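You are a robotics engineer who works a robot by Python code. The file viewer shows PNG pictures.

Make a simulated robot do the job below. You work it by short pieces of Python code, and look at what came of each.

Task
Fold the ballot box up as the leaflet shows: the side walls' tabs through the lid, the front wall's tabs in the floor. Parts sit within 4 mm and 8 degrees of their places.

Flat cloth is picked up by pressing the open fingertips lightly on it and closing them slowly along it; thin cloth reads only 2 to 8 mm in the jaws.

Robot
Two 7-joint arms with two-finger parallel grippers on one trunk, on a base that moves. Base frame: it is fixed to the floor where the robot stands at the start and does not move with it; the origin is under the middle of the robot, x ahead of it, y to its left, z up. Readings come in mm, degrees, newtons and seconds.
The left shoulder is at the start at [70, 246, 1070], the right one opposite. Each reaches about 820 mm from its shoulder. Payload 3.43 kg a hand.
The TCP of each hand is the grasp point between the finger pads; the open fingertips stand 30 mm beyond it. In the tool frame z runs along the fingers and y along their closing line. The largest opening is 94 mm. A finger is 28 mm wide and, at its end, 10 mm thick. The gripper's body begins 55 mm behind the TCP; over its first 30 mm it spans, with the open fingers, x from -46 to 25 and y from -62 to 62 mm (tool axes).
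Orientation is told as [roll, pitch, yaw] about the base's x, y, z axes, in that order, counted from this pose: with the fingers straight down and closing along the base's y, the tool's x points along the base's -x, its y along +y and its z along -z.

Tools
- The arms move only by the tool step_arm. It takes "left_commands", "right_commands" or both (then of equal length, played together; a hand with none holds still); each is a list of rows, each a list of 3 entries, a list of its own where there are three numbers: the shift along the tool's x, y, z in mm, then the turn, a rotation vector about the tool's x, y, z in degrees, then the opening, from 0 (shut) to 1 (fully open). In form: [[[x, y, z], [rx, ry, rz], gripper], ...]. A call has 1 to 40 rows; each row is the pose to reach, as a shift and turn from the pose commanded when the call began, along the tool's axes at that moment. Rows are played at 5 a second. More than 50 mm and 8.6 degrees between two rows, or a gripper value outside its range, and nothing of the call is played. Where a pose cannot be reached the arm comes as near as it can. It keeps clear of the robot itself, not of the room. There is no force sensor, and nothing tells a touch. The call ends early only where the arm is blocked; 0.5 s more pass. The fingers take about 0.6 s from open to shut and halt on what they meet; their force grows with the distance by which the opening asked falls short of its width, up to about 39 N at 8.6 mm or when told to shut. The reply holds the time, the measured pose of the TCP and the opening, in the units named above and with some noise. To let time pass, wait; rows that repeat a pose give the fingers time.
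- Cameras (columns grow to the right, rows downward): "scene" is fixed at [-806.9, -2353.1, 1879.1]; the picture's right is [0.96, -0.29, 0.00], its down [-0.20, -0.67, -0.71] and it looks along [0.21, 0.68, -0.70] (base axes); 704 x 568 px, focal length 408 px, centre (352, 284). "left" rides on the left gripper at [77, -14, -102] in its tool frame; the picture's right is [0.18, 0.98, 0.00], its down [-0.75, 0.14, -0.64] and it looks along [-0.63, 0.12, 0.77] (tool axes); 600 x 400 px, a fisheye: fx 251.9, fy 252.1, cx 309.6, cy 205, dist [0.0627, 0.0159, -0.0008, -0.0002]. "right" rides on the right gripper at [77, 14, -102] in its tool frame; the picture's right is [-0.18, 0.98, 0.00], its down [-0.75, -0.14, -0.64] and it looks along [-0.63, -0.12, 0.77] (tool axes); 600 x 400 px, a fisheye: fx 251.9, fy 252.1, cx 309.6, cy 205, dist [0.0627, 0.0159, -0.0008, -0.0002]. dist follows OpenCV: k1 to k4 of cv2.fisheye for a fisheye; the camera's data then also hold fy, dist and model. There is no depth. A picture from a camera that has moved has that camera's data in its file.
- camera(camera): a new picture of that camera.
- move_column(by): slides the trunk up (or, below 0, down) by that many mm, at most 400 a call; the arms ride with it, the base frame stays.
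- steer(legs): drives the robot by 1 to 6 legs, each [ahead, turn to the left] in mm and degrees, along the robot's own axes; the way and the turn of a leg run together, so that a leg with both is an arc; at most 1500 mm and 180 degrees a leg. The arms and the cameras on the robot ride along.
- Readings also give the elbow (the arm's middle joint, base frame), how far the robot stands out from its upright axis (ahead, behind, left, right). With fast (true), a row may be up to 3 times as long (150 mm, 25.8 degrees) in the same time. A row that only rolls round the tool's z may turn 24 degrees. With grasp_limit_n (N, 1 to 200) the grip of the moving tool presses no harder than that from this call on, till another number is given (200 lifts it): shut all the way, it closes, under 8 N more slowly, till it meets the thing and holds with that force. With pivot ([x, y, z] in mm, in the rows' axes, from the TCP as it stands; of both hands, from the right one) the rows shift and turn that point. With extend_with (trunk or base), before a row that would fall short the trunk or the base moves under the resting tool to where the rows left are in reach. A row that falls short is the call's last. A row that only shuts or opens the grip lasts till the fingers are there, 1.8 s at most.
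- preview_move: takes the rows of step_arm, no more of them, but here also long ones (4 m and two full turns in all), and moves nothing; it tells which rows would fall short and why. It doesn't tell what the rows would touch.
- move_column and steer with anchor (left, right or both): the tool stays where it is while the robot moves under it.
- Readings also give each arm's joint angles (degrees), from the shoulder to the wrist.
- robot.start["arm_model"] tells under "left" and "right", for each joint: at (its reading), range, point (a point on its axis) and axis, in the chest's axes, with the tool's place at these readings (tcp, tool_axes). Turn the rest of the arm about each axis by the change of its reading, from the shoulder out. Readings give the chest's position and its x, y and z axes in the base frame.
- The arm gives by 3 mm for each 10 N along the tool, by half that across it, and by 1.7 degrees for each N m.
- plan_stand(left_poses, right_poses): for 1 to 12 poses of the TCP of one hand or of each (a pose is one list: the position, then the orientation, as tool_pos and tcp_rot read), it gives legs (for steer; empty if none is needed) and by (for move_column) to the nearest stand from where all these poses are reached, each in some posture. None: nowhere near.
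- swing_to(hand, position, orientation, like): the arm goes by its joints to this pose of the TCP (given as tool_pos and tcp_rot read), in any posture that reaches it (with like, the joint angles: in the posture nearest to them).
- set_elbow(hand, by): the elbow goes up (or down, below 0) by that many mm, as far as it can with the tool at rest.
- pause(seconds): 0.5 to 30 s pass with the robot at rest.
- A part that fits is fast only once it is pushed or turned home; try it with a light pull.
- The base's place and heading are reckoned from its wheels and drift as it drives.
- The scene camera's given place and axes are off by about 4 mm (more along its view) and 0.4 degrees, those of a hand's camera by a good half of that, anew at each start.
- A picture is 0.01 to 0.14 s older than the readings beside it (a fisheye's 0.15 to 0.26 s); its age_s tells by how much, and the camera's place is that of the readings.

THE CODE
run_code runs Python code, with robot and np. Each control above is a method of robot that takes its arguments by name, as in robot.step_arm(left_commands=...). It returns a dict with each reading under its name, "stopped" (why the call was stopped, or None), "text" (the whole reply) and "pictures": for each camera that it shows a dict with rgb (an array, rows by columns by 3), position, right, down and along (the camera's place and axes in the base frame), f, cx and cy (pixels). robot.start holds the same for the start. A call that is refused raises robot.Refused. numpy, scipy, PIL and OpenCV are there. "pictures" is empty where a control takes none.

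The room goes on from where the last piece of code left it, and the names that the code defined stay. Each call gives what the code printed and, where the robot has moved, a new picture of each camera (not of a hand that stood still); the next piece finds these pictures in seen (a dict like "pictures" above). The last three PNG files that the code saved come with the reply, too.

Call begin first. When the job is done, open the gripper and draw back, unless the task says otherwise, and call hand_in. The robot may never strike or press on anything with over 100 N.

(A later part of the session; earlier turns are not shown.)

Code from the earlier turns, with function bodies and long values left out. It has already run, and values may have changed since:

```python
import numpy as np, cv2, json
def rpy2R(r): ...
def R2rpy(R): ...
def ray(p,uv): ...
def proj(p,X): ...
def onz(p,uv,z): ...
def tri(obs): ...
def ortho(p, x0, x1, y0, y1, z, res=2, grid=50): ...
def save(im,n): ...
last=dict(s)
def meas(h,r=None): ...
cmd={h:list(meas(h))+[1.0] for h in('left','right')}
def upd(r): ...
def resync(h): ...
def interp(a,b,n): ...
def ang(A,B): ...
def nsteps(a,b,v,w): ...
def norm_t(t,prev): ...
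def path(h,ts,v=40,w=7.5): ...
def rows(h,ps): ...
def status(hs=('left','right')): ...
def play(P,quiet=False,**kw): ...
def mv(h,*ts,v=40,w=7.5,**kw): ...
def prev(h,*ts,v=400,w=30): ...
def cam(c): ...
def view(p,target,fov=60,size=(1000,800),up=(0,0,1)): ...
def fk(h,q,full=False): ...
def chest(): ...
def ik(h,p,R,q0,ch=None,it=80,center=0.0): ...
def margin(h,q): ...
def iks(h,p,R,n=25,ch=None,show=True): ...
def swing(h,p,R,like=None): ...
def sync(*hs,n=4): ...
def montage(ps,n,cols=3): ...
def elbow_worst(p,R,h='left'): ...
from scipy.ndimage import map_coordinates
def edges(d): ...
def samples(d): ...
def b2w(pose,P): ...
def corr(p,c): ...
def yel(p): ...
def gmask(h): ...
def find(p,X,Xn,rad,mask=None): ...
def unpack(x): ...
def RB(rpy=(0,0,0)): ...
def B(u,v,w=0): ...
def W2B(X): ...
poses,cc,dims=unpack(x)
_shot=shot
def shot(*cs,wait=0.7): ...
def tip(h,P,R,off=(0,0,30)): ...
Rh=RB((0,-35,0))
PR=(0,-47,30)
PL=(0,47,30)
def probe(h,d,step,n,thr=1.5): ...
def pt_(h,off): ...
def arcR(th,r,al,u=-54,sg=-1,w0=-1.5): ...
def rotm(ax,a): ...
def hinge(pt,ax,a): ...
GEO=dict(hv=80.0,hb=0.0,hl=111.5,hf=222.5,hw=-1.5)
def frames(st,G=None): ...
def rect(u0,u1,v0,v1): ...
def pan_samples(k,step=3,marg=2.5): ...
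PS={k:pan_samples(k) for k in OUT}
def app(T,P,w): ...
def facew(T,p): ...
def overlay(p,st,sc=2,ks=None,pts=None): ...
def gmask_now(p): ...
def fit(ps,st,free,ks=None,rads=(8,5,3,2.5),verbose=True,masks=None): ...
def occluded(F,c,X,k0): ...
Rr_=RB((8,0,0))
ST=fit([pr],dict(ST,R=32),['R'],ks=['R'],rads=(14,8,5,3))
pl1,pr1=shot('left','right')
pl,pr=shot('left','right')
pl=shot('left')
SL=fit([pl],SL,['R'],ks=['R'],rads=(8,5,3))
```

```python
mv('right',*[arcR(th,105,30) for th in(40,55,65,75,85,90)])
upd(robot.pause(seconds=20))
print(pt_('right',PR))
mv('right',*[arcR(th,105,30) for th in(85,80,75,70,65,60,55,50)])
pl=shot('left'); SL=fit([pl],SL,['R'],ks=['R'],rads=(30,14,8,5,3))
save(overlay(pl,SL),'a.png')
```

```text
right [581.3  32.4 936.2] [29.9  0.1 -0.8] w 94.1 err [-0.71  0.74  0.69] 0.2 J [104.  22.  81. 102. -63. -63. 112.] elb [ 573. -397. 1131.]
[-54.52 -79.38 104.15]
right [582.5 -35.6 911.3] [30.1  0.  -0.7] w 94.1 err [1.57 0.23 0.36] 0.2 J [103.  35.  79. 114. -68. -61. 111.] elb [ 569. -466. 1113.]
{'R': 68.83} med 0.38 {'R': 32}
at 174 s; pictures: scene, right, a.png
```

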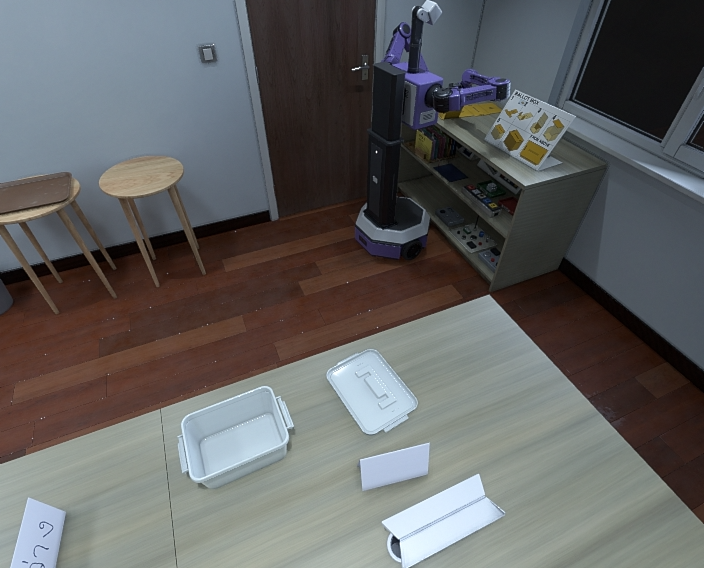

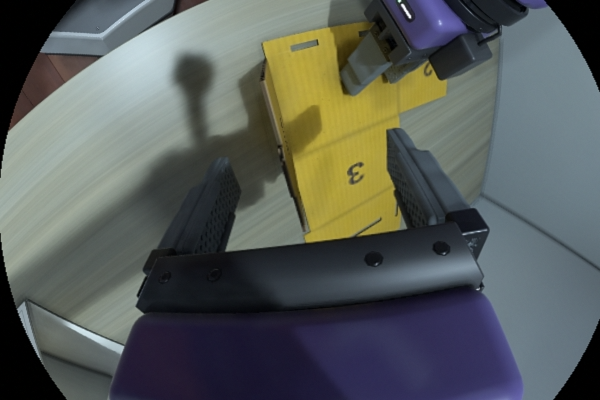

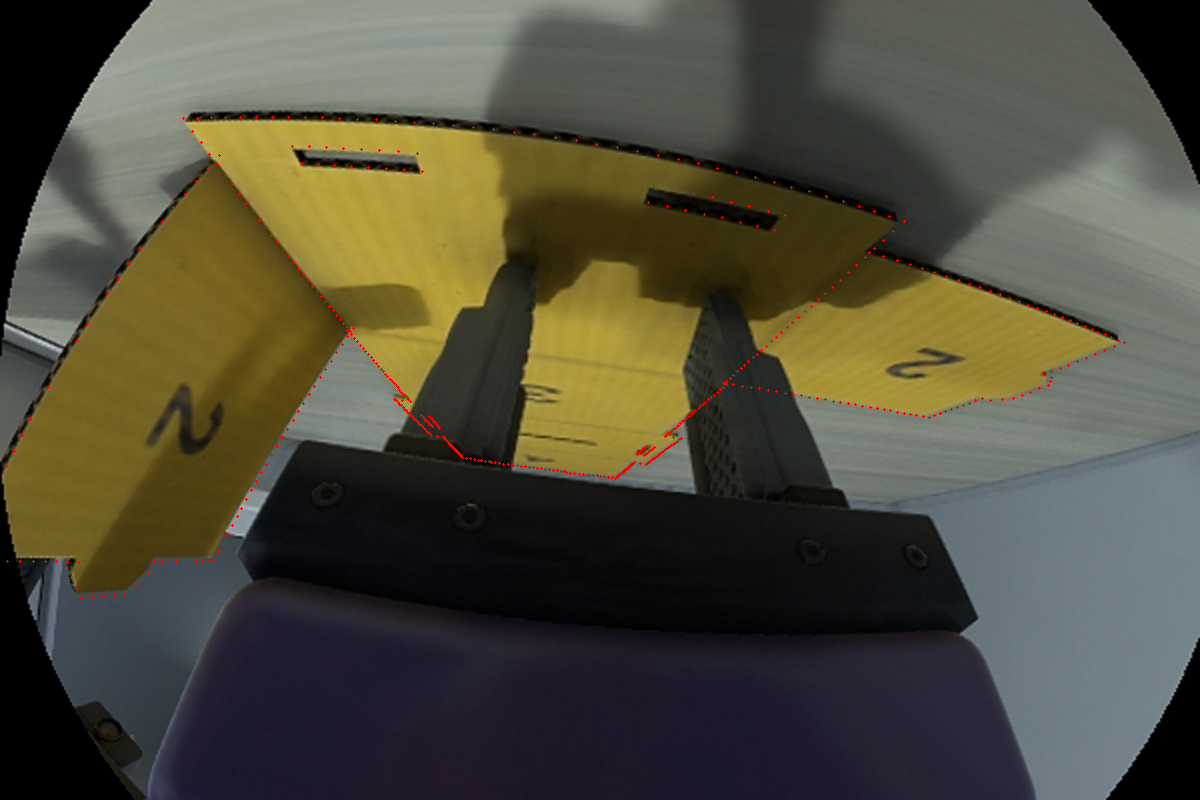

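```python
import time
def wait(t):
    while t>0:
        upd(robot.pause(seconds=max(0.5,min(30,t)))); t-=30
HIST=[pl]
for T_ in(30,60):
    mv('right',*[arcR(th,105,30) for th in(60,65,75,85,90)],quiet=True)
    t0=time.time(); wait(T_); print('wall s',time.time()-t0)
    print(pt_('right',PR))
    mv('right',*[arcR(th,105,30) for th in(85,80,75,70,65,60,55)],quiet=True)
    pl=shot('left'); HIST.append(pl); SL=fit([pl],dict(SL,R=SL['R']+3),['R'],ks=['R'],rads=(30,14,8,5,3))
save(overlay(pl,SL),'a.png')
```

```text
wall s 42.622106075286865
[-53.05 -79.85 104.45]
{'R': 69.78} med 0.33 {'R': 23}
wall s 86.18877100944519
[-53.84 -80.55 104.39]
{'R': 69.78} med 0.33 {'R': 22}
at 272 s; pictures: scene, right, a.png
```

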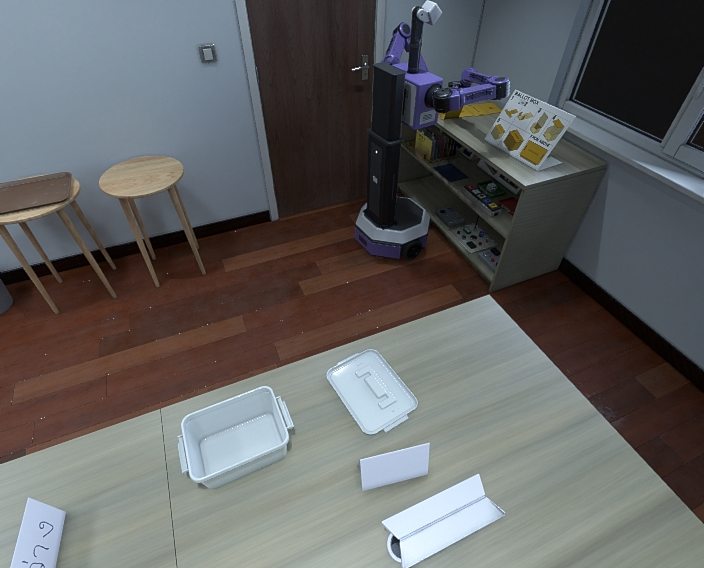

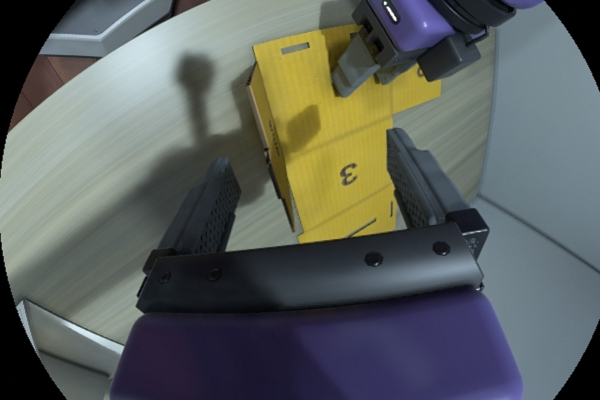

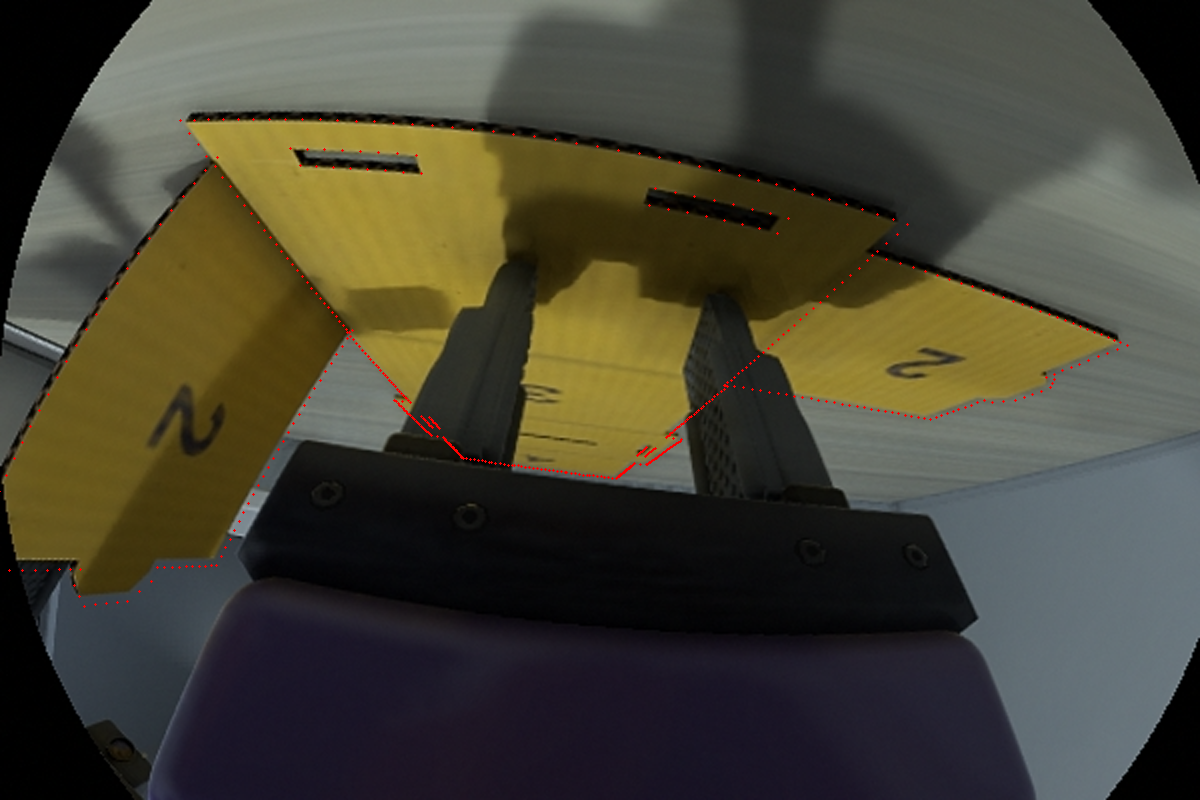

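```python
def boxpts(x0,x1,y0,y1,z0,z1,n=7):
    return np.array(np.meshgrid(np.linspace(x0,x1,n),np.linspace(y0,y1,n),np.linspace(z0,z1,n))).reshape(3,-1).T
def gboxes(w,other=False):
    o=[]
    for sg in(1,-1):
        o.append(boxpts(-14,14,sg*w/2,sg*(w/2+8),4,30,4)); o.append(boxpts(-15,15,sg*w/2,sg*(w/2+14),-25,4,4)); o.append(boxpts(-16,16,sg*w/2,sg*(w/2+16),-55,-25,4))
    if other: o+= [boxpts(-46,28,-58,58,-100,-55),boxpts(-45,45,-45,45,-220,-100)]
    return o
BODY={'right':[(146,252),(300,235),(458,220),(486,285),(520,360),(525,400),(105,400),(115,345),(133,310)],'left':[(148,219),(300,237),(466,252),(490,312),(510,350),(520,400),(72,400),(85,340),(118,280)]}
def gmask_now(p):
    h=p['hand']; m=np.zeros((400,600),np.uint8); cv2.fillPoly(m,[np.array(BODY[h],np.int32)],1)
    for hh,(P,R,w) in p['hands'].items():
        for b in gboxes(w,hh!=h):
            X=b@R.T+P; X=X[(X-p['position'])@p['along']>10]
            if len(X)>2: cv2.fillConvexPoly(m,cv2.convexHull(np.clip(proj(p,X),-2000,2000).astype(np.int32)),1)
    yy,xx=np.mgrid[:400,:600]; m[np.hypot(xx-309.6,yy-205)>300]=1; m[:2]=1;m[:,:2]=1;m[:,-2:]=1
    return cv2.dilate(m,np.ones((5,5),np.uint8))
def shot(*cs,wait=0.7):
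    o=_shot(*cs,wait=wait); o=[o] if len(cs)==1 else o
    o=[corr(p,cc[p['hand']]) if 'hand' in p else p for p in o]
    for p in o:
        if 'hand' in p:
            p['hands']={h:meas(h)+(last[h+'_grip_width'],) for h in('left','right')}; p['mask']=gmask_now(p)
    return o[0] if len(cs)==1 else o
_find=find
def find(p,X,Xn,rad,mask=None): return _find(p,X,Xn,rad,p.get('mask') if mask is None else mask)
pl=shot('left')
P6=['x','y','z','a','pi','ro']
for hw in(-1.5,0):
    GEO['hw']=hw
    S2=fit([pl],SL,P6+['R','L'],ks=['floor','L','R'],rads=(8,5,3,3))
im=overlay(pl,S2); im[cv2.resize(pl['mask'],None,fx=2,fy=2)>0]//=2; save(im,'a.png')
mv('left',(tip('left',B(-62,25,16),Rh),),(tip('left',B(-60,48,16),Rh),Rh,0.35),(tip('left',B(-60,48,9),Rh),),(tip('left',B(-60,48,3.5),Rh),),(None,),v=8)
```

```text
{'x': 638.93, 'y': 85.28, 'z': 782.22, 'a': -0.83, 'pi': 0.09, 'ro': -0.14, 'R': 68.52, 'L': 0.05} med 0.1 {'floor': 74, 'L': 87, 'R': 78}
{'x': 639.56, 'y': 85.48, 'z': 781.7, 'a': -0.57, 'pi': 0.08, 'ro': 0.07, 'R': 68.97, 'L': 0.01} med 0.09 {'floor': 70, 'L': 87, 'R': 79}
left [559.9 137.2 814.9] [  0.2 -35.3  -0.8] w 33.0 err [-0.53  2.89  4.3 ] 0.4 J [ 138.   36.   19.  132. -133.  -35.  112.] elb [ 293.  289. 1223.]
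at 275 s; pictures: scene, left, a.png
```

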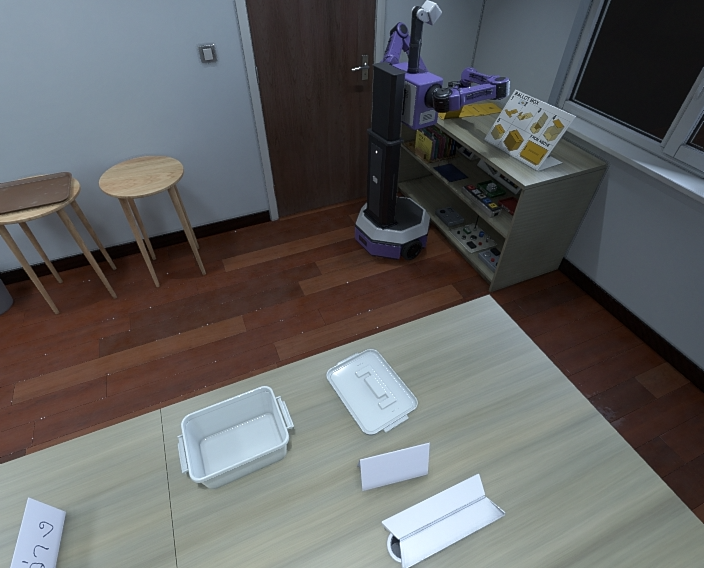

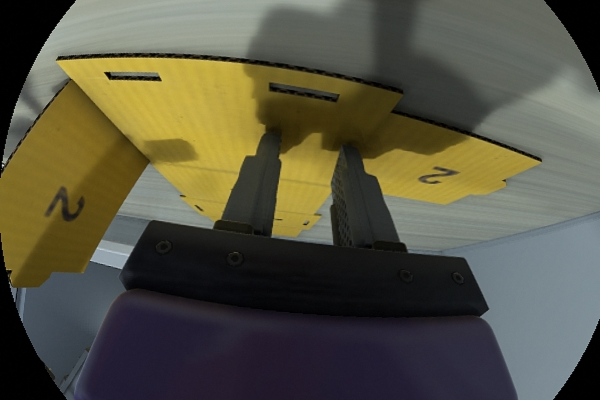

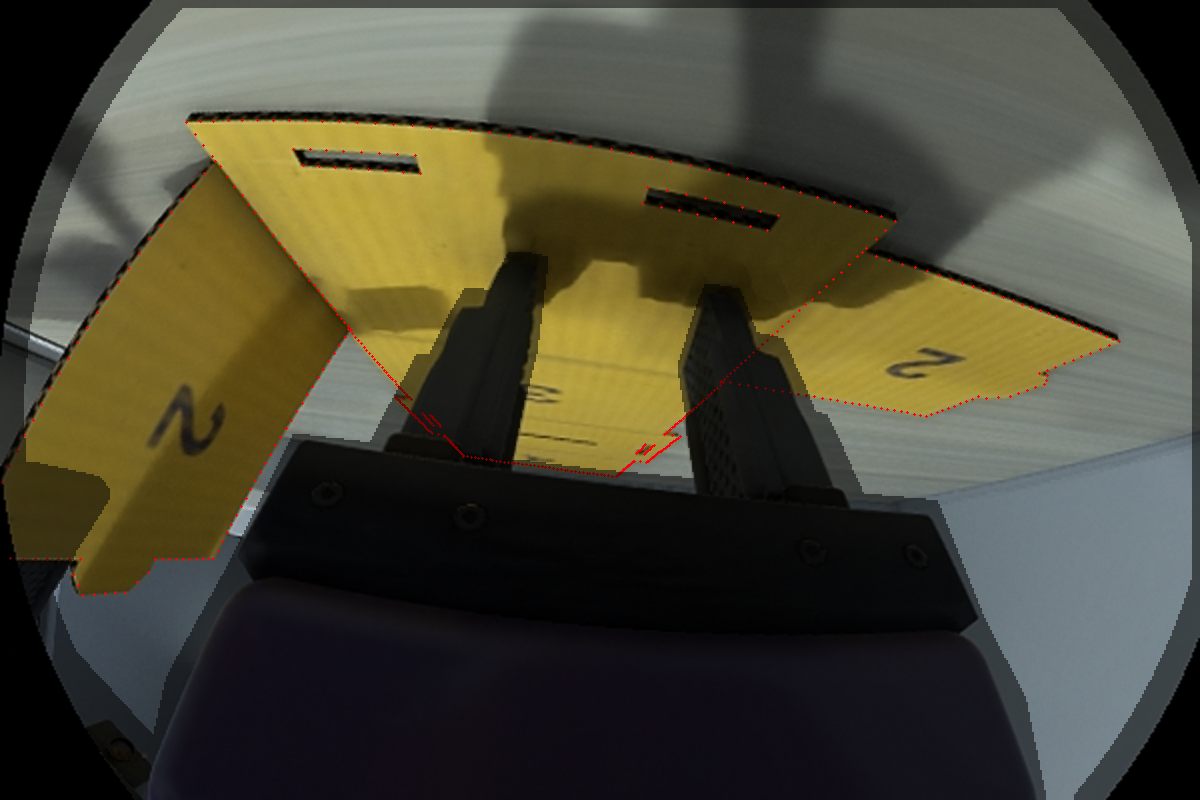

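```python
GEO.update(hv=79.9,hb=0.6,hl=112.7,hf=222.4,hw=-1.5)
def scanfit(p,st,key,lo,hi,ks=None,step=0.5):
    Y=yel(p); k=key; best=[]
    for a in np.arange(lo,hi,step):
        F=frames(dict(st,**{key:a})); sc=0
        for k in ks or [key]:
            P,T,N=PS[k]; w=facew(F[k],p); X=app(F[k],P,w); uv=proj(p,X); n=proj(p,app(F[k],P+N,w))-uv; n/=np.linalg.norm(n,axis=1)[:,None]
            ok=(map_coordinates(p['mask'],uv.T[::-1],order=0,cval=1)==0)&((X-p['position'])@p['along']>5)&~occluded(F,p['position'],X,k)
            g=map_coordinates(Y,(uv-2*n).T[::-1],order=1)-map_coordinates(Y,(uv+2*n).T[::-1],order=1)
            sc+=np.clip(g[ok],-40,40).sum()
        best.append((sc,a))
    return dict(st,**{key:float(max(best)[1])})
def measure_side(h,key,lo=40,hi=130,ks=('floor','L','R'),free=None):
    global SL
    p=shot(h); HIST.append(p)
    st=fit([p],SL,['x','y','z','a'],ks=[k for k in ks if k!=key],rads=(10,6,3),verbose=False)
    st=scanfit(p,st,key,lo,hi)
    SL=fit([p],st,P6+(free or [key]),ks=list(ks),rads=(5,3,3))
    return p
def bend(h,sg,th,hold,start,end,al=30,r=105):
    mv(h,*[arcR(t,r,al,sg=sg) for t in list(np.arange(start,th-3,6))+[th-2,th]],quiet=True)
    wait(hold); q=pt_(h,(0,sg*47,30)); print('held at',q,np.degrees(np.arctan2(q[2]+1.5,sg*q[1]-80)))
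    mv(h,*[arcR(t,r,al,sg=sg) for t in list(np.arange(th-4,end,-5))+[end]],quiet=True)
SL=dict(S2)
bend('right',-1,104,15,60,70)
p=measure_side('left','R'); save(overlay(p,SL),'a.png')
```

```text
held at [-54.07 -54.45 101.39] 103.94324480508695
{'x': 637.31, 'y': 85.93, 'z': 782.44, 'a': -0.68, 'pi': 0.17, 'ro': -0.04, 'R': 80.75} med 0.11 {'floor': 96, 'L': 81, 'R': 66}
at 295 s; pictures: scene, right, a.png
```

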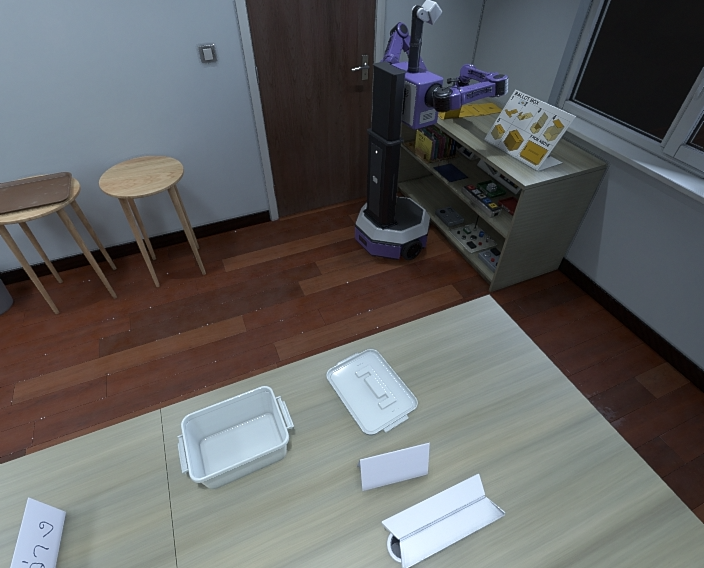

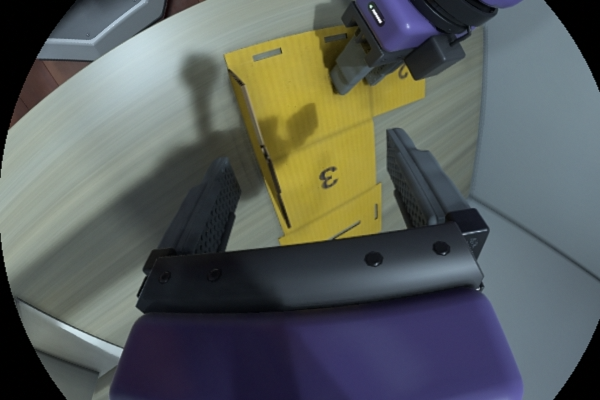

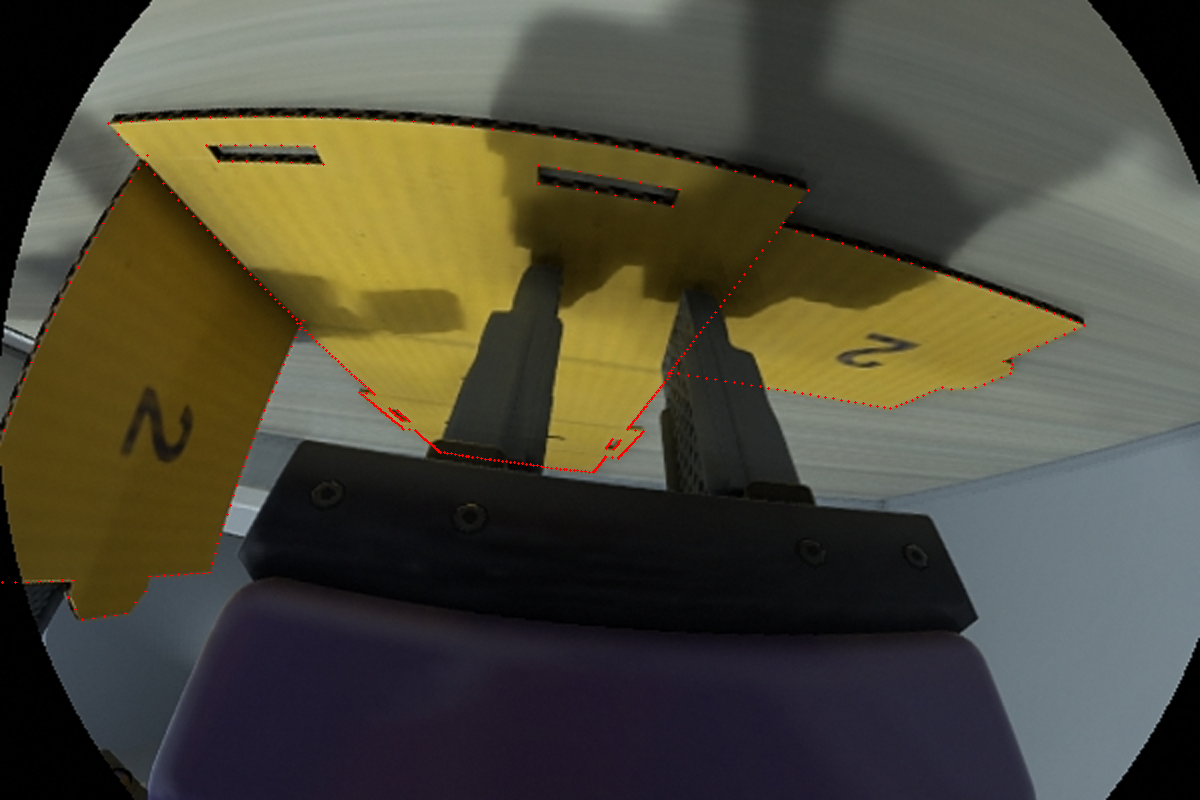

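```python
bend('right',-1,112,20,74,78)
p=measure_side('left','R'); save(overlay(p,SL),'a.png')
```

```text
held at [-53.18 -41.04  95.89] 111.80364884271127
{'x': 637.3, 'y': 85.95, 'z': 782.48, 'a': -0.67, 'pi': 0.17, 'ro': -0.05, 'R': 87.51} med 0.09 {'floor': 80, 'L': 78, 'R': 47}
at 319 s; pictures: scene, right, a.png
```

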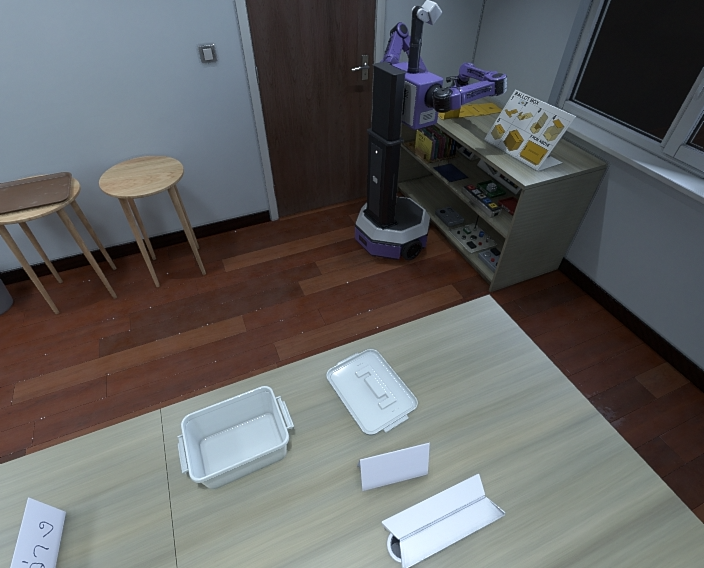

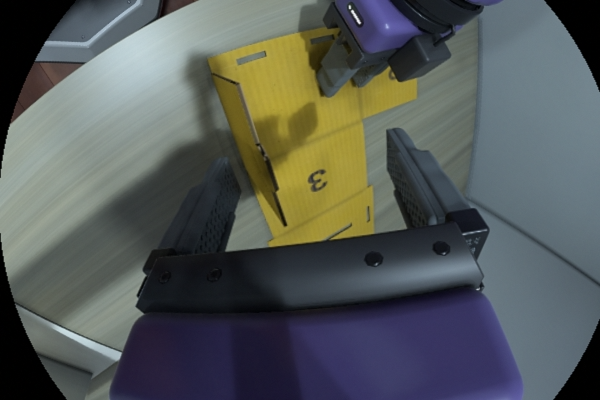

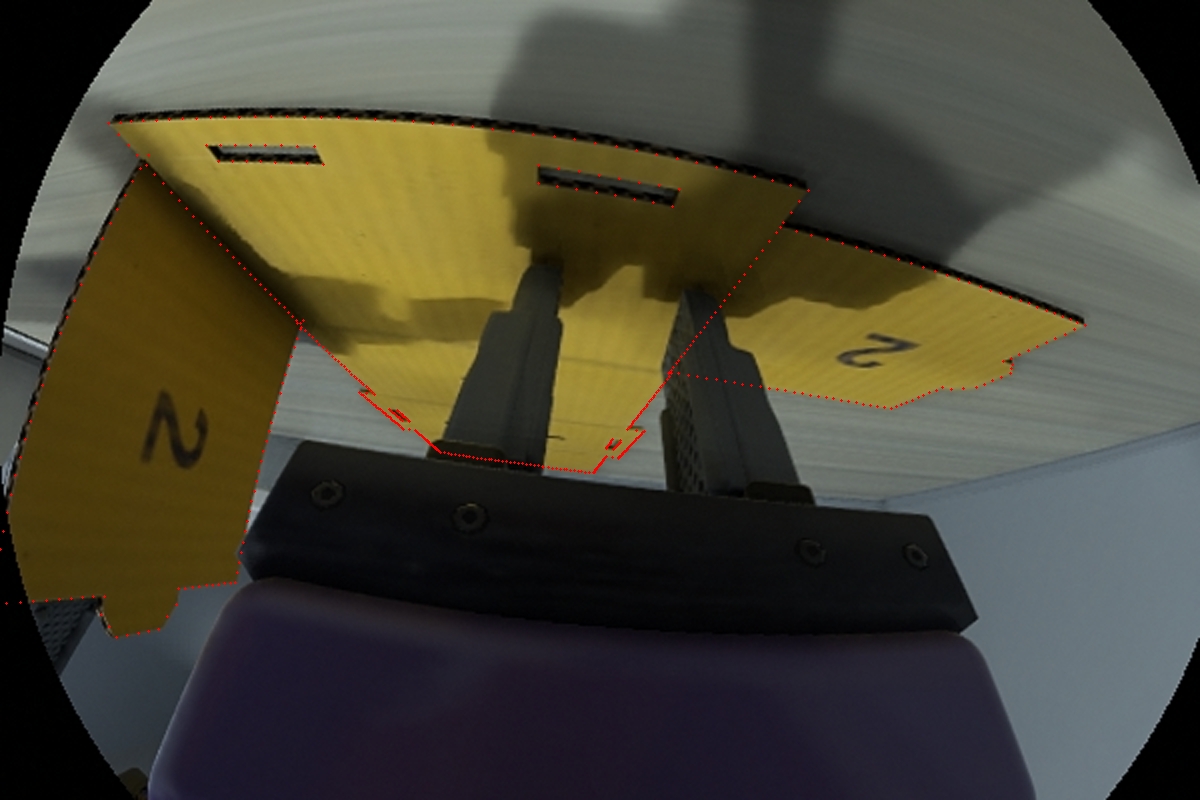

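```python
bend('right',-1,114.5,20,82,80)
p=measure_side('left','R'); save(overlay(p,SL),'a.png')
```

```text
held at [-54.44 -37.16  95.19] 113.89681161011264
{'x': 637.39, 'y': 85.94, 'z': 782.48, 'a': -0.66, 'pi': 0.17, 'ro': -0.05, 'R': 89.7} med 0.07 {'floor': 80, 'L': 79, 'R': 40}
at 344 s; pictures: scene, right, a.png
```

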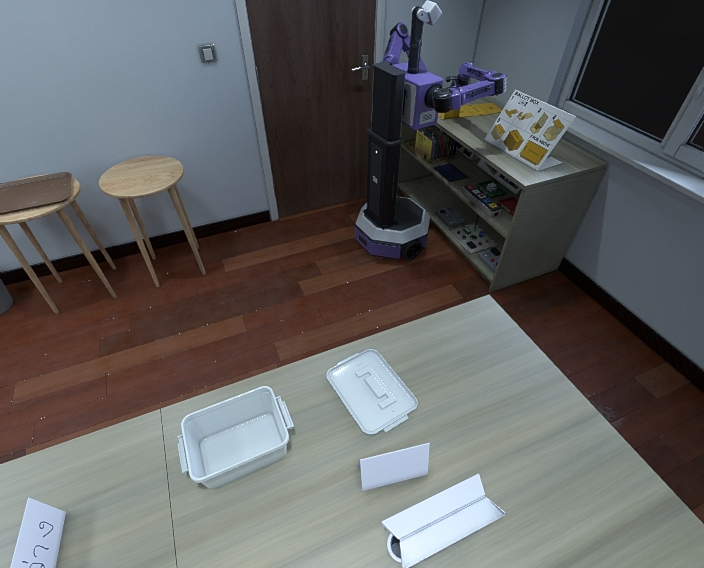

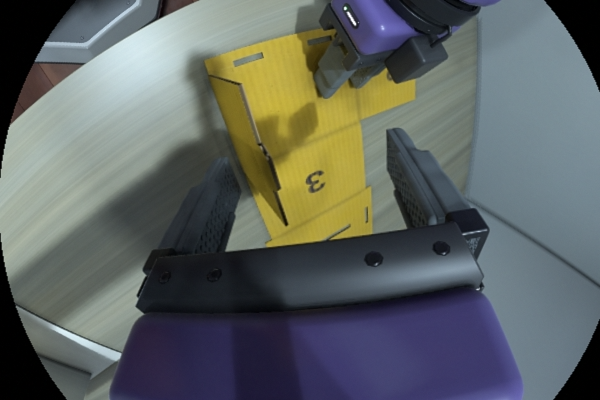

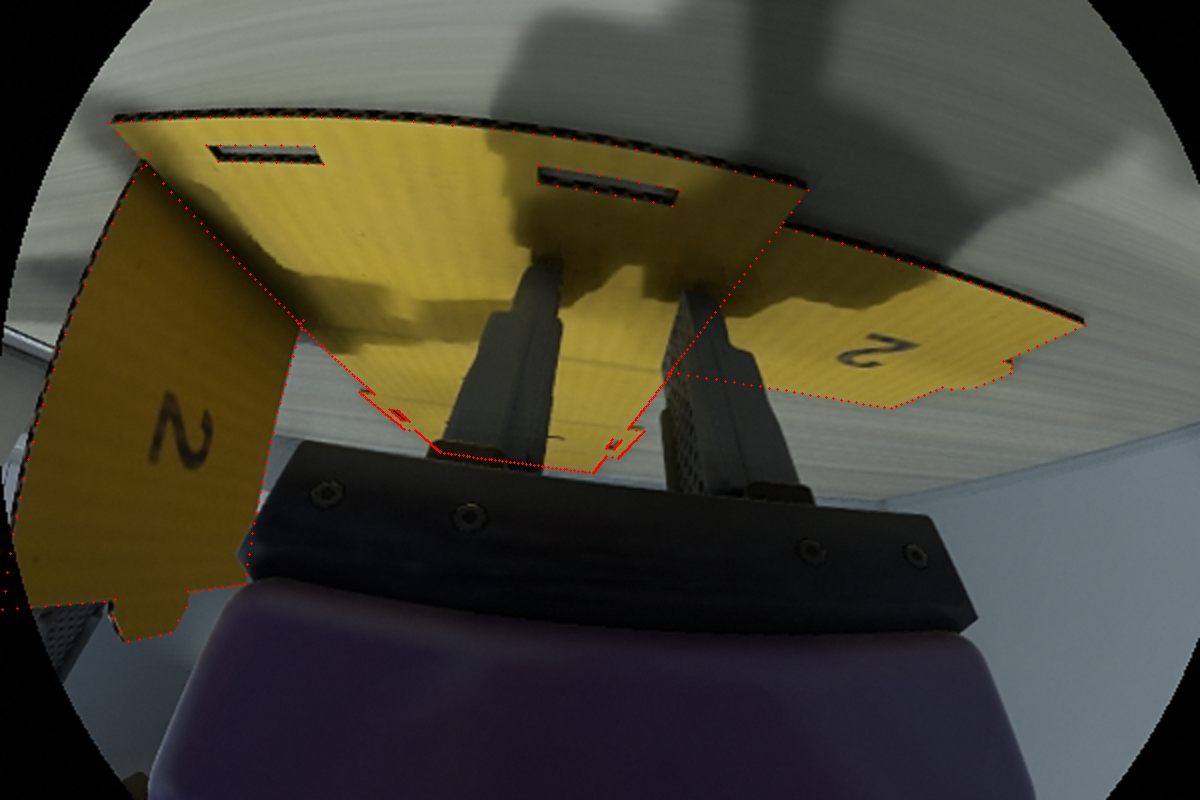

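```python
mv('right',arcR(72,105,30),(cmd['right'][0]+[0,-40,50],),([540,-150,960],[0,0,0]),v=25)
mv('left',(cmd['left'][0]+[0,0,2],),(cmd['left'][0]+[0,-42,2],),(None,),v=4)
SL['y']-=40
p=shot('left'); SL=fit([p],SL,P6+['R'],ks=['floor','L','R'],rads=(14,8,5,3,3))
save(overlay(p,SL),'a.png')
```

```text
right [ 540.1 -149.2  959.6] [ 0.2  0.1 -0.1] w 94.1 err [ 0.1  0.8 -0.4] 0.2 J [123.  37.  73. 121. -36. -96. 123.] elb [ 535. -486. 1192.]
left [560.2  94.6 815.5] [  0.2 -35.2  -0.9] w 33.0 err [-0.23  2.29  2.9 ] 0.3 J [ 134.   31.   26.  133. -129.  -41.  118.] elb [ 317.  269. 1224.]
{'x': 640.24, 'y': 52.5, 'z': 782.06, 'a': 1.09, 'pi': 0.22, 'ro': -0.12, 'R': 88.29} med 0.07 {'floor': 79, 'L': 88, 'R': 55}
at 350 s; pictures: scene, right, left, a.png
```

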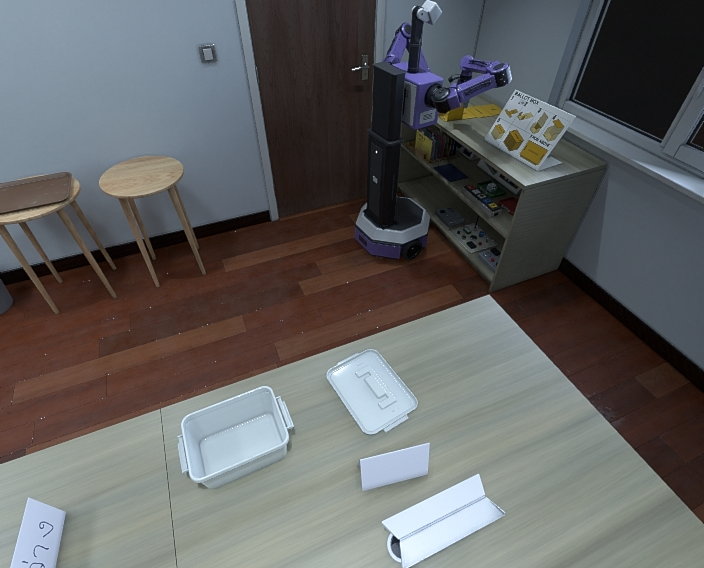

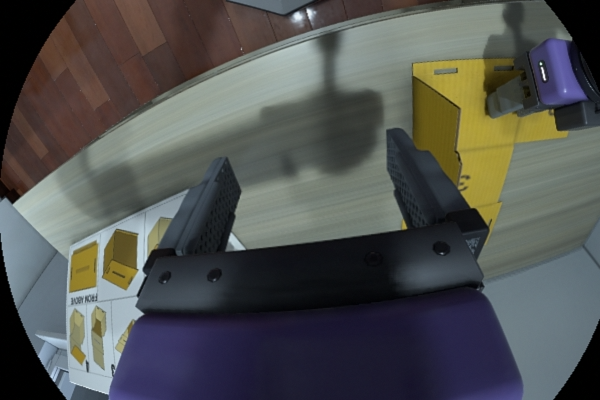

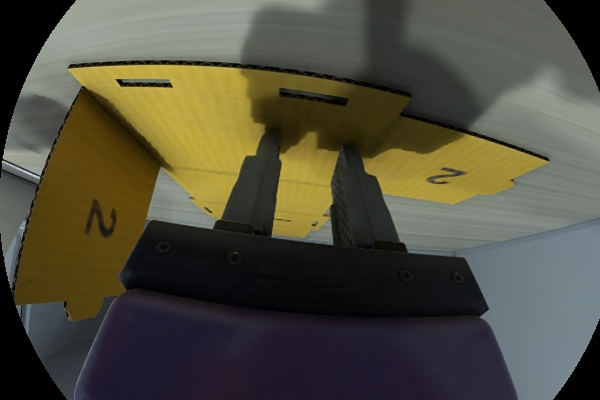

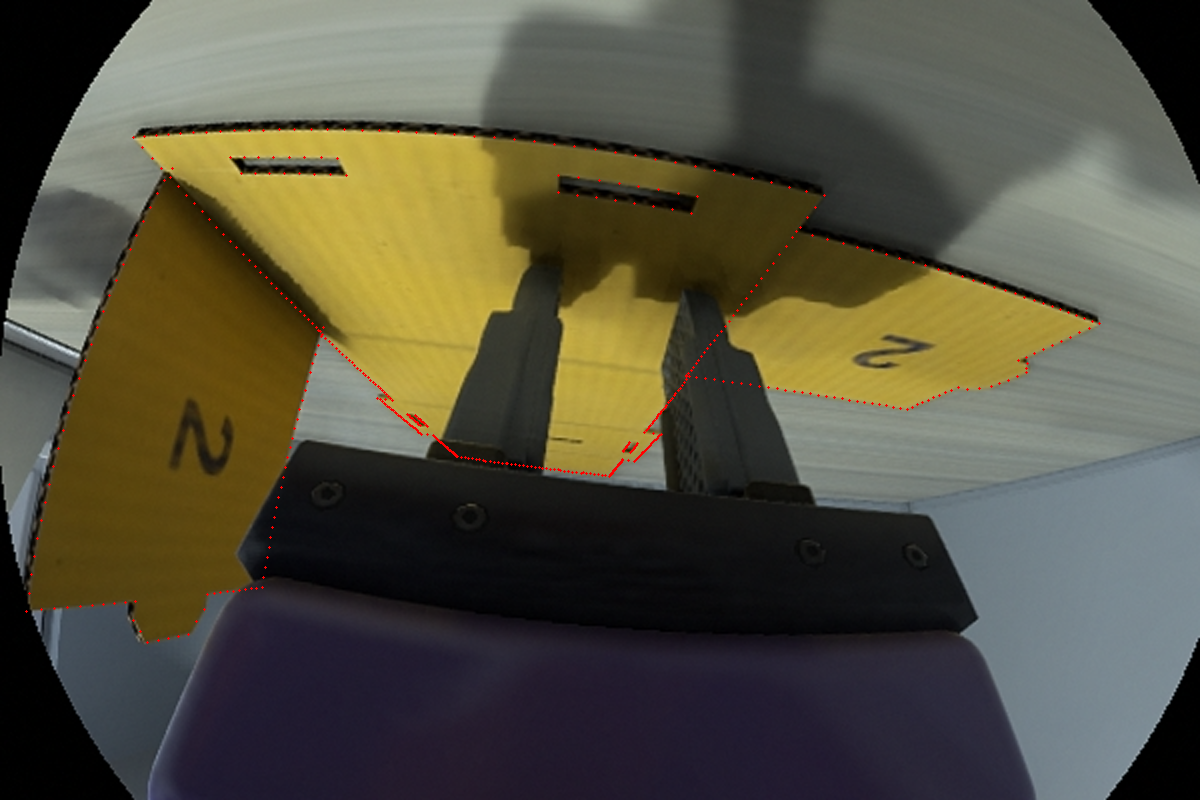

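```python
def elb():
    e=last['left_elbow']; return round(402+(e[0]-346)*0.105-e[1])
mv('left',(cmd['left'][0]+[-10,0,40],),([560,180,900],[0,0,0],1),v=25)
pl,pr=shot('left','right')
ST=fit([pl,pr],dict(SL,z=782.5,pi=0,ro=0),['x','y','a','R'],rads=(8,5,3))
fit([pl],ST,P6+['R'],rads=(5,3));fit([pr],ST,P6+['R'],rads=(5,3))
BP=np.array([ST['x'],ST['y'],782.5,ST['a']]); print(BP,elb())
Rh2=RB((0,-42,0))
prev('right',([470,-100,980],RB((0,-20,0))),(tip('',B(-130,-5,90),Rh2),Rh2),(tip('',B(-82,-5,14),Rh2),Rh2))
o=iks('right',tip('',B(-82,-5,10),Rh2),Rh2)
save(overlay(pl,ST),'a.png')
```

```text
left [560.7 180.4 900. ] [0.1 0.1 0.1] w 94.1 err [0.7 0.4 0. ] 0.2 J [145.  31.  23. 109. -30. -66.  39.] elb [ 285.  263. 1261.]
{'x': 639.96, 'y': 51.31, 'a': 1.35, 'R': 88.48} med 0.32 {'floor': 219, 'L': 160, 'R': 82, 'back': 77, 'lid': 30}
{'x': 640.25, 'y': 51.43, 'z': 781.45, 'a': 1.16, 'pi': 0.12, 'ro': -0.18, 'R': 88.24} med 0.06 {'floor': 101, 'L': 92, 'R': 65, 'back': 41}
{'x': 638.93, 'y': 50.39, 'z': 782.89, 'a': 1.27, 'pi': 0.11, 'ro': 0.25, 'R': 88.91} med 0.07 {'floor': 115, 'L': 68, 'R': 16, 'back': 36, 'lid': 29}
[639.96  51.31 782.5    1.35] 133
every row is in reach
[  61.   -4.   92.   96.  -35.  141. -133.] 19 [ 518. -276.  930.]
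[  86.   -7.   75.   96.    6.  121. -101.] 16 [ 545. -256. 1037.]
[  96.  -10.   68.   96.  -87. -109.  161.] 11 [ 538. -242. 1086.]
[103. -13.  64.  96.  34. 101. -82.] 10 [ 525. -230. 1118.]
at 353 s; pictures: scene, left, a.png
```

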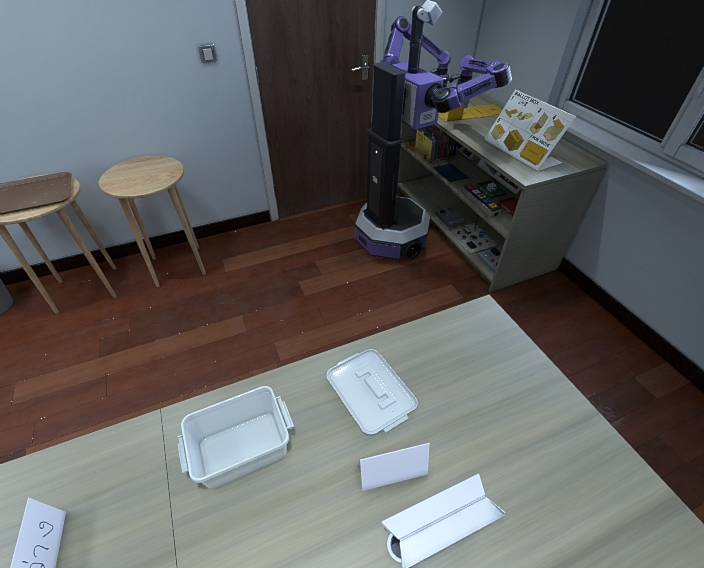

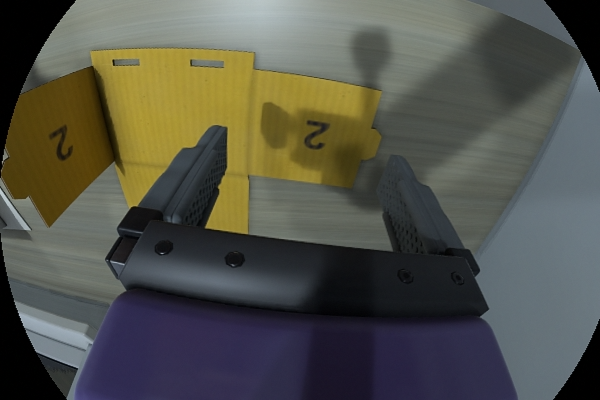

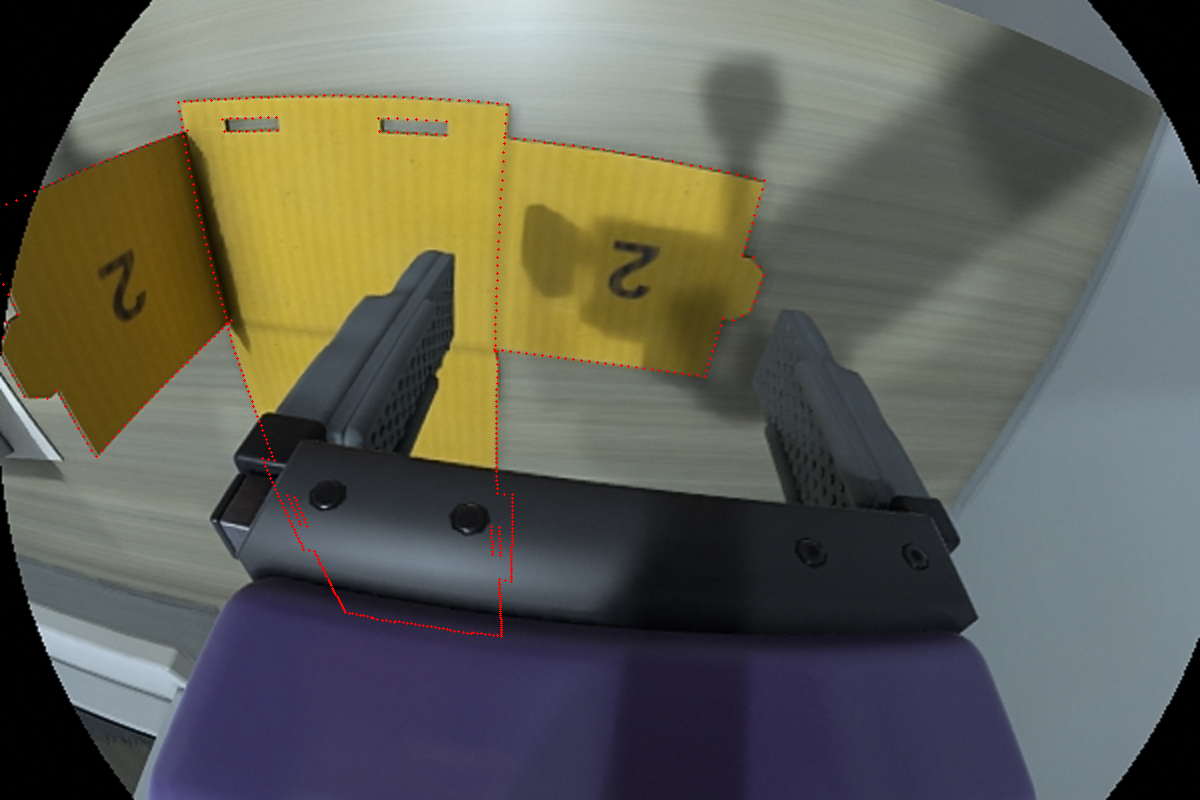

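```python
Rl_=RB((-4,0,0))
mv('left',(tip('',B(-54,211,60),Rl_,PL),Rl_,1),v=25); print(elb())
mv('right',([470,-100,990],RB((0,-20,0)),0.5),(tip('',B(-150,-12,130),Rh2),Rh2),(tip('',B(-130,-12,70),Rh2),Rh2),(tip('',B(-82,-12,17),Rh2),Rh2),v=25,w=5)
lg=probe('right',[0,0,-1],1.5,10,3)
print(pt_('right',(0,0,30)))
```

```text
left [582.6 217.2 875.6] [-4.   0.1  1.5] w 94.1 err [ 0.54  1.   -0.11] 0.2 J [138.  35.  23. 100. -29. -66.  32.] elb [ 295.  282. 1233.]
115
right [538.1  36.1 822.8] [  0.2 -41.9   1.2] w 47.0 err [-0.1  -0.81  1.01] 0.2 J [108. -14.  62.  98. -82. -98. 161.] elb [ 522. -229. 1138.]
[[-820.29 -818.79 -817.29 -815.79 -814.29 -812.79 -811.29 -809.79]
 [-820.5  -819.5  -817.2  -816.4  -814.5  -814.3  -814.2  -814.  ]
 [  -0.21   -0.71    0.09   -0.61   -0.21   -1.51   -2.91   -4.21]]
[-83.39 -11.04   9.38]
at 363 s; pictures: scene, right, left
```

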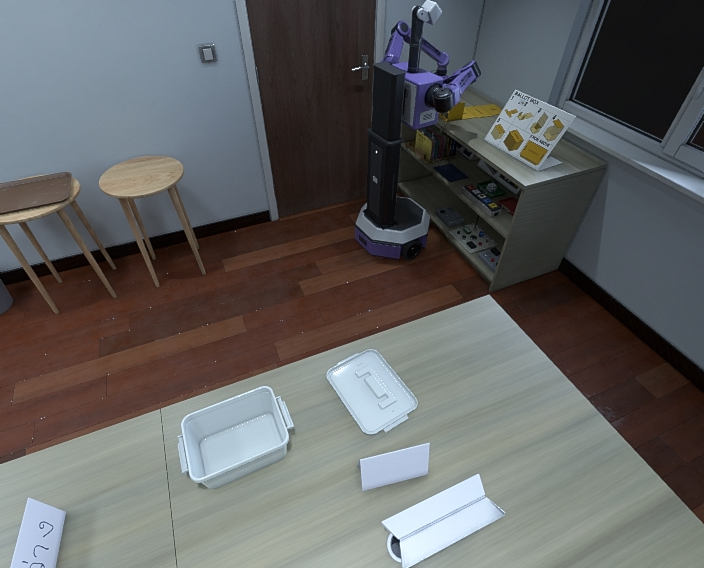

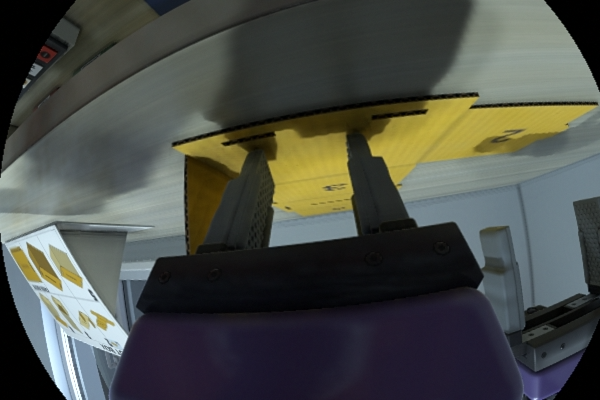

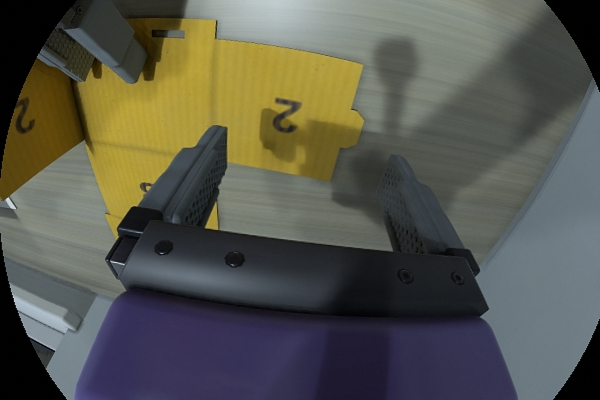

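```python
mv('left',(tip('',B(-54,210,3),Rl_,PL),),v=20)
lg=probe('left',[0,0,-1],1,10,1.5)
q=pt_('left',PL); print(q)
w0=q[2]-0.2
mv('left',(tip('',B(-54,209,w0+1.5),Rl_,PL),),(tip('',B(-54,208,w0),Rl_,PL),),(None,),quiet=True)
for v_ in(206,204,202.5,201):
    mv('left',(tip('',B(-54,v_,w0),Rl_,PL),),(None,),quiet=True); print(v_,pt_('left',PL))
mv('left',*[arcR(th,121,4+th*0.2,sg=1,w0=w0) for th in(0,1.5,3,5,7.5,10,13,16,19,22,25,28)])
pl,pr=shot('left','right'); print(pt_('left',PL),elb())
montage([pl,pr],'a.png',2)
```

```text
left [581.3 217.  819.1] [-3.9  0.   1.6] w 94.1 err [-0.79  1.8   0.39] 0.3 J [131.  34.  23.  99. -34. -58.  30.] elb [ 319.  283. 1211.]
[[-817.71 -816.71 -815.71 -814.71 -813.71 -812.71 -811.71 -810.71]
 [-817.4  -817.1  -816.   -815.6  -813.4  -813.4  -813.3  -813.1 ]
 [   0.31   -0.39   -0.29   -0.89    0.31   -0.69   -1.59   -2.39]]
[-53.46 211.52  -2.29]
206 [-53.37 207.93  -2.23]
204 [-53.81 206.4   -0.65]
202.5 [-52.65 204.37  -1.15]
201 [-52.6  204.19  -1.09]
left [583.1 198.  874.9] [-9.5  0.2  1.4] w 93.9 err [0.55 2.5  0.67] 0.2 J [136.  37.  26. 100. -26. -66.  30.] elb [ 292.  290. 1222.]
[-53.75 189.63  55.18] 105
at 375 s; pictures: scene, left, a.png
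```

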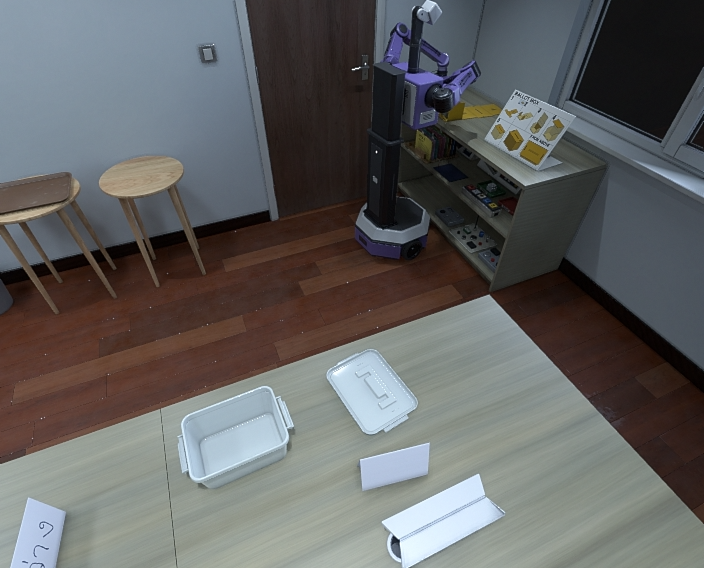

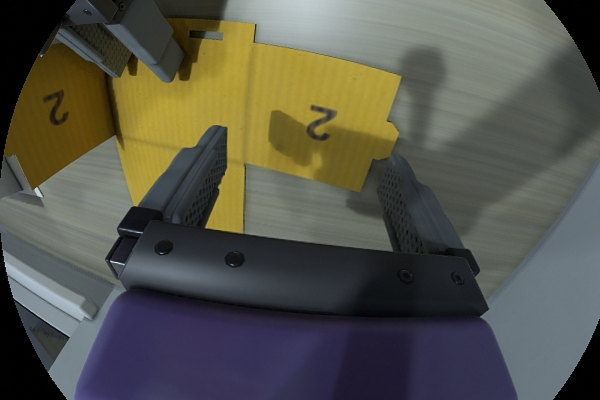

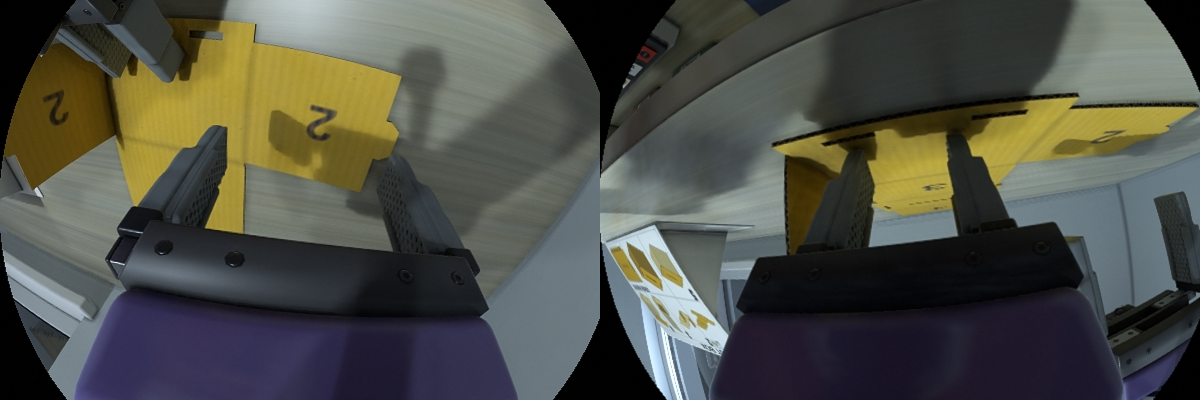

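```python
ST=fit([pl],dict(ST,L=1),['x','y','a','L','R'],rads=(8,5,3)); fit([pl],ST,P6+['L','R'],rads=(5,3))
SR=fit([pr],ST,P6+['L'],ks=['floor','L'],rads=(10,6,3))
Rl_=RB((-3,0,0))
mv('left',(tip('',B(-54,212,25),Rl_,PL),Rl_),(tip('',B(-54,208,2),Rl_,PL),),(tip('',B(-54,207,-3.3),Rl_,PL),),(None,),v=12)
for v_ in(205,203,201,199.5):
    mv('left',(tip('',B(-54,v_,-3.5),Rl_,PL),),(None,),quiet=True); print(v_,pt_('left',PL))
pl=shot('left')
save(view(pl,B(-54,200,0),40,up=(1,0,0))['rgb'],'b.png')
```

```text
{'x': 639.97, 'y': 51.44, 'a': 1.1, 'L': 1.04, 'R': 88.62} med 0.11 {'floor': 27, 'L': 101, 'R': 41, 'back': 54}
{'x': 639.87, 'y': 51.61, 'z': 783.5, 'a': 1.07, 'pi': 0.09, 'ro': -0.38, 'L': 0.96, 'R': 88.22} med 0.05 {'floor': 26, 'L': 101, 'R': 41, 'back': 54}
{'x': 639.79, 'y': 50.24, 'z': 782.09, 'a': 1.3, 'pi': 0.11, 'ro': 0.02, 'L': 0.74} med 0.09 {'floor': 51, 'L': 97}
left [582.4 213.2 812.5] [-2.9  0.1  1.4] w 93.8 err [0.23 1.57 0.88] 0.1 J [130.  32.  23.  99. -35. -57.  31.] elb [ 323.  276. 1206.]
205 [-53.84 208.49  -2.5 ]
203 [-54.12 205.7   -2.8 ]
201 [-55.03 204.72  -1.5 ]
199.5 [-54.99 204.63  -1.44]
at 380 s; pictures: scene, left, b.png
```

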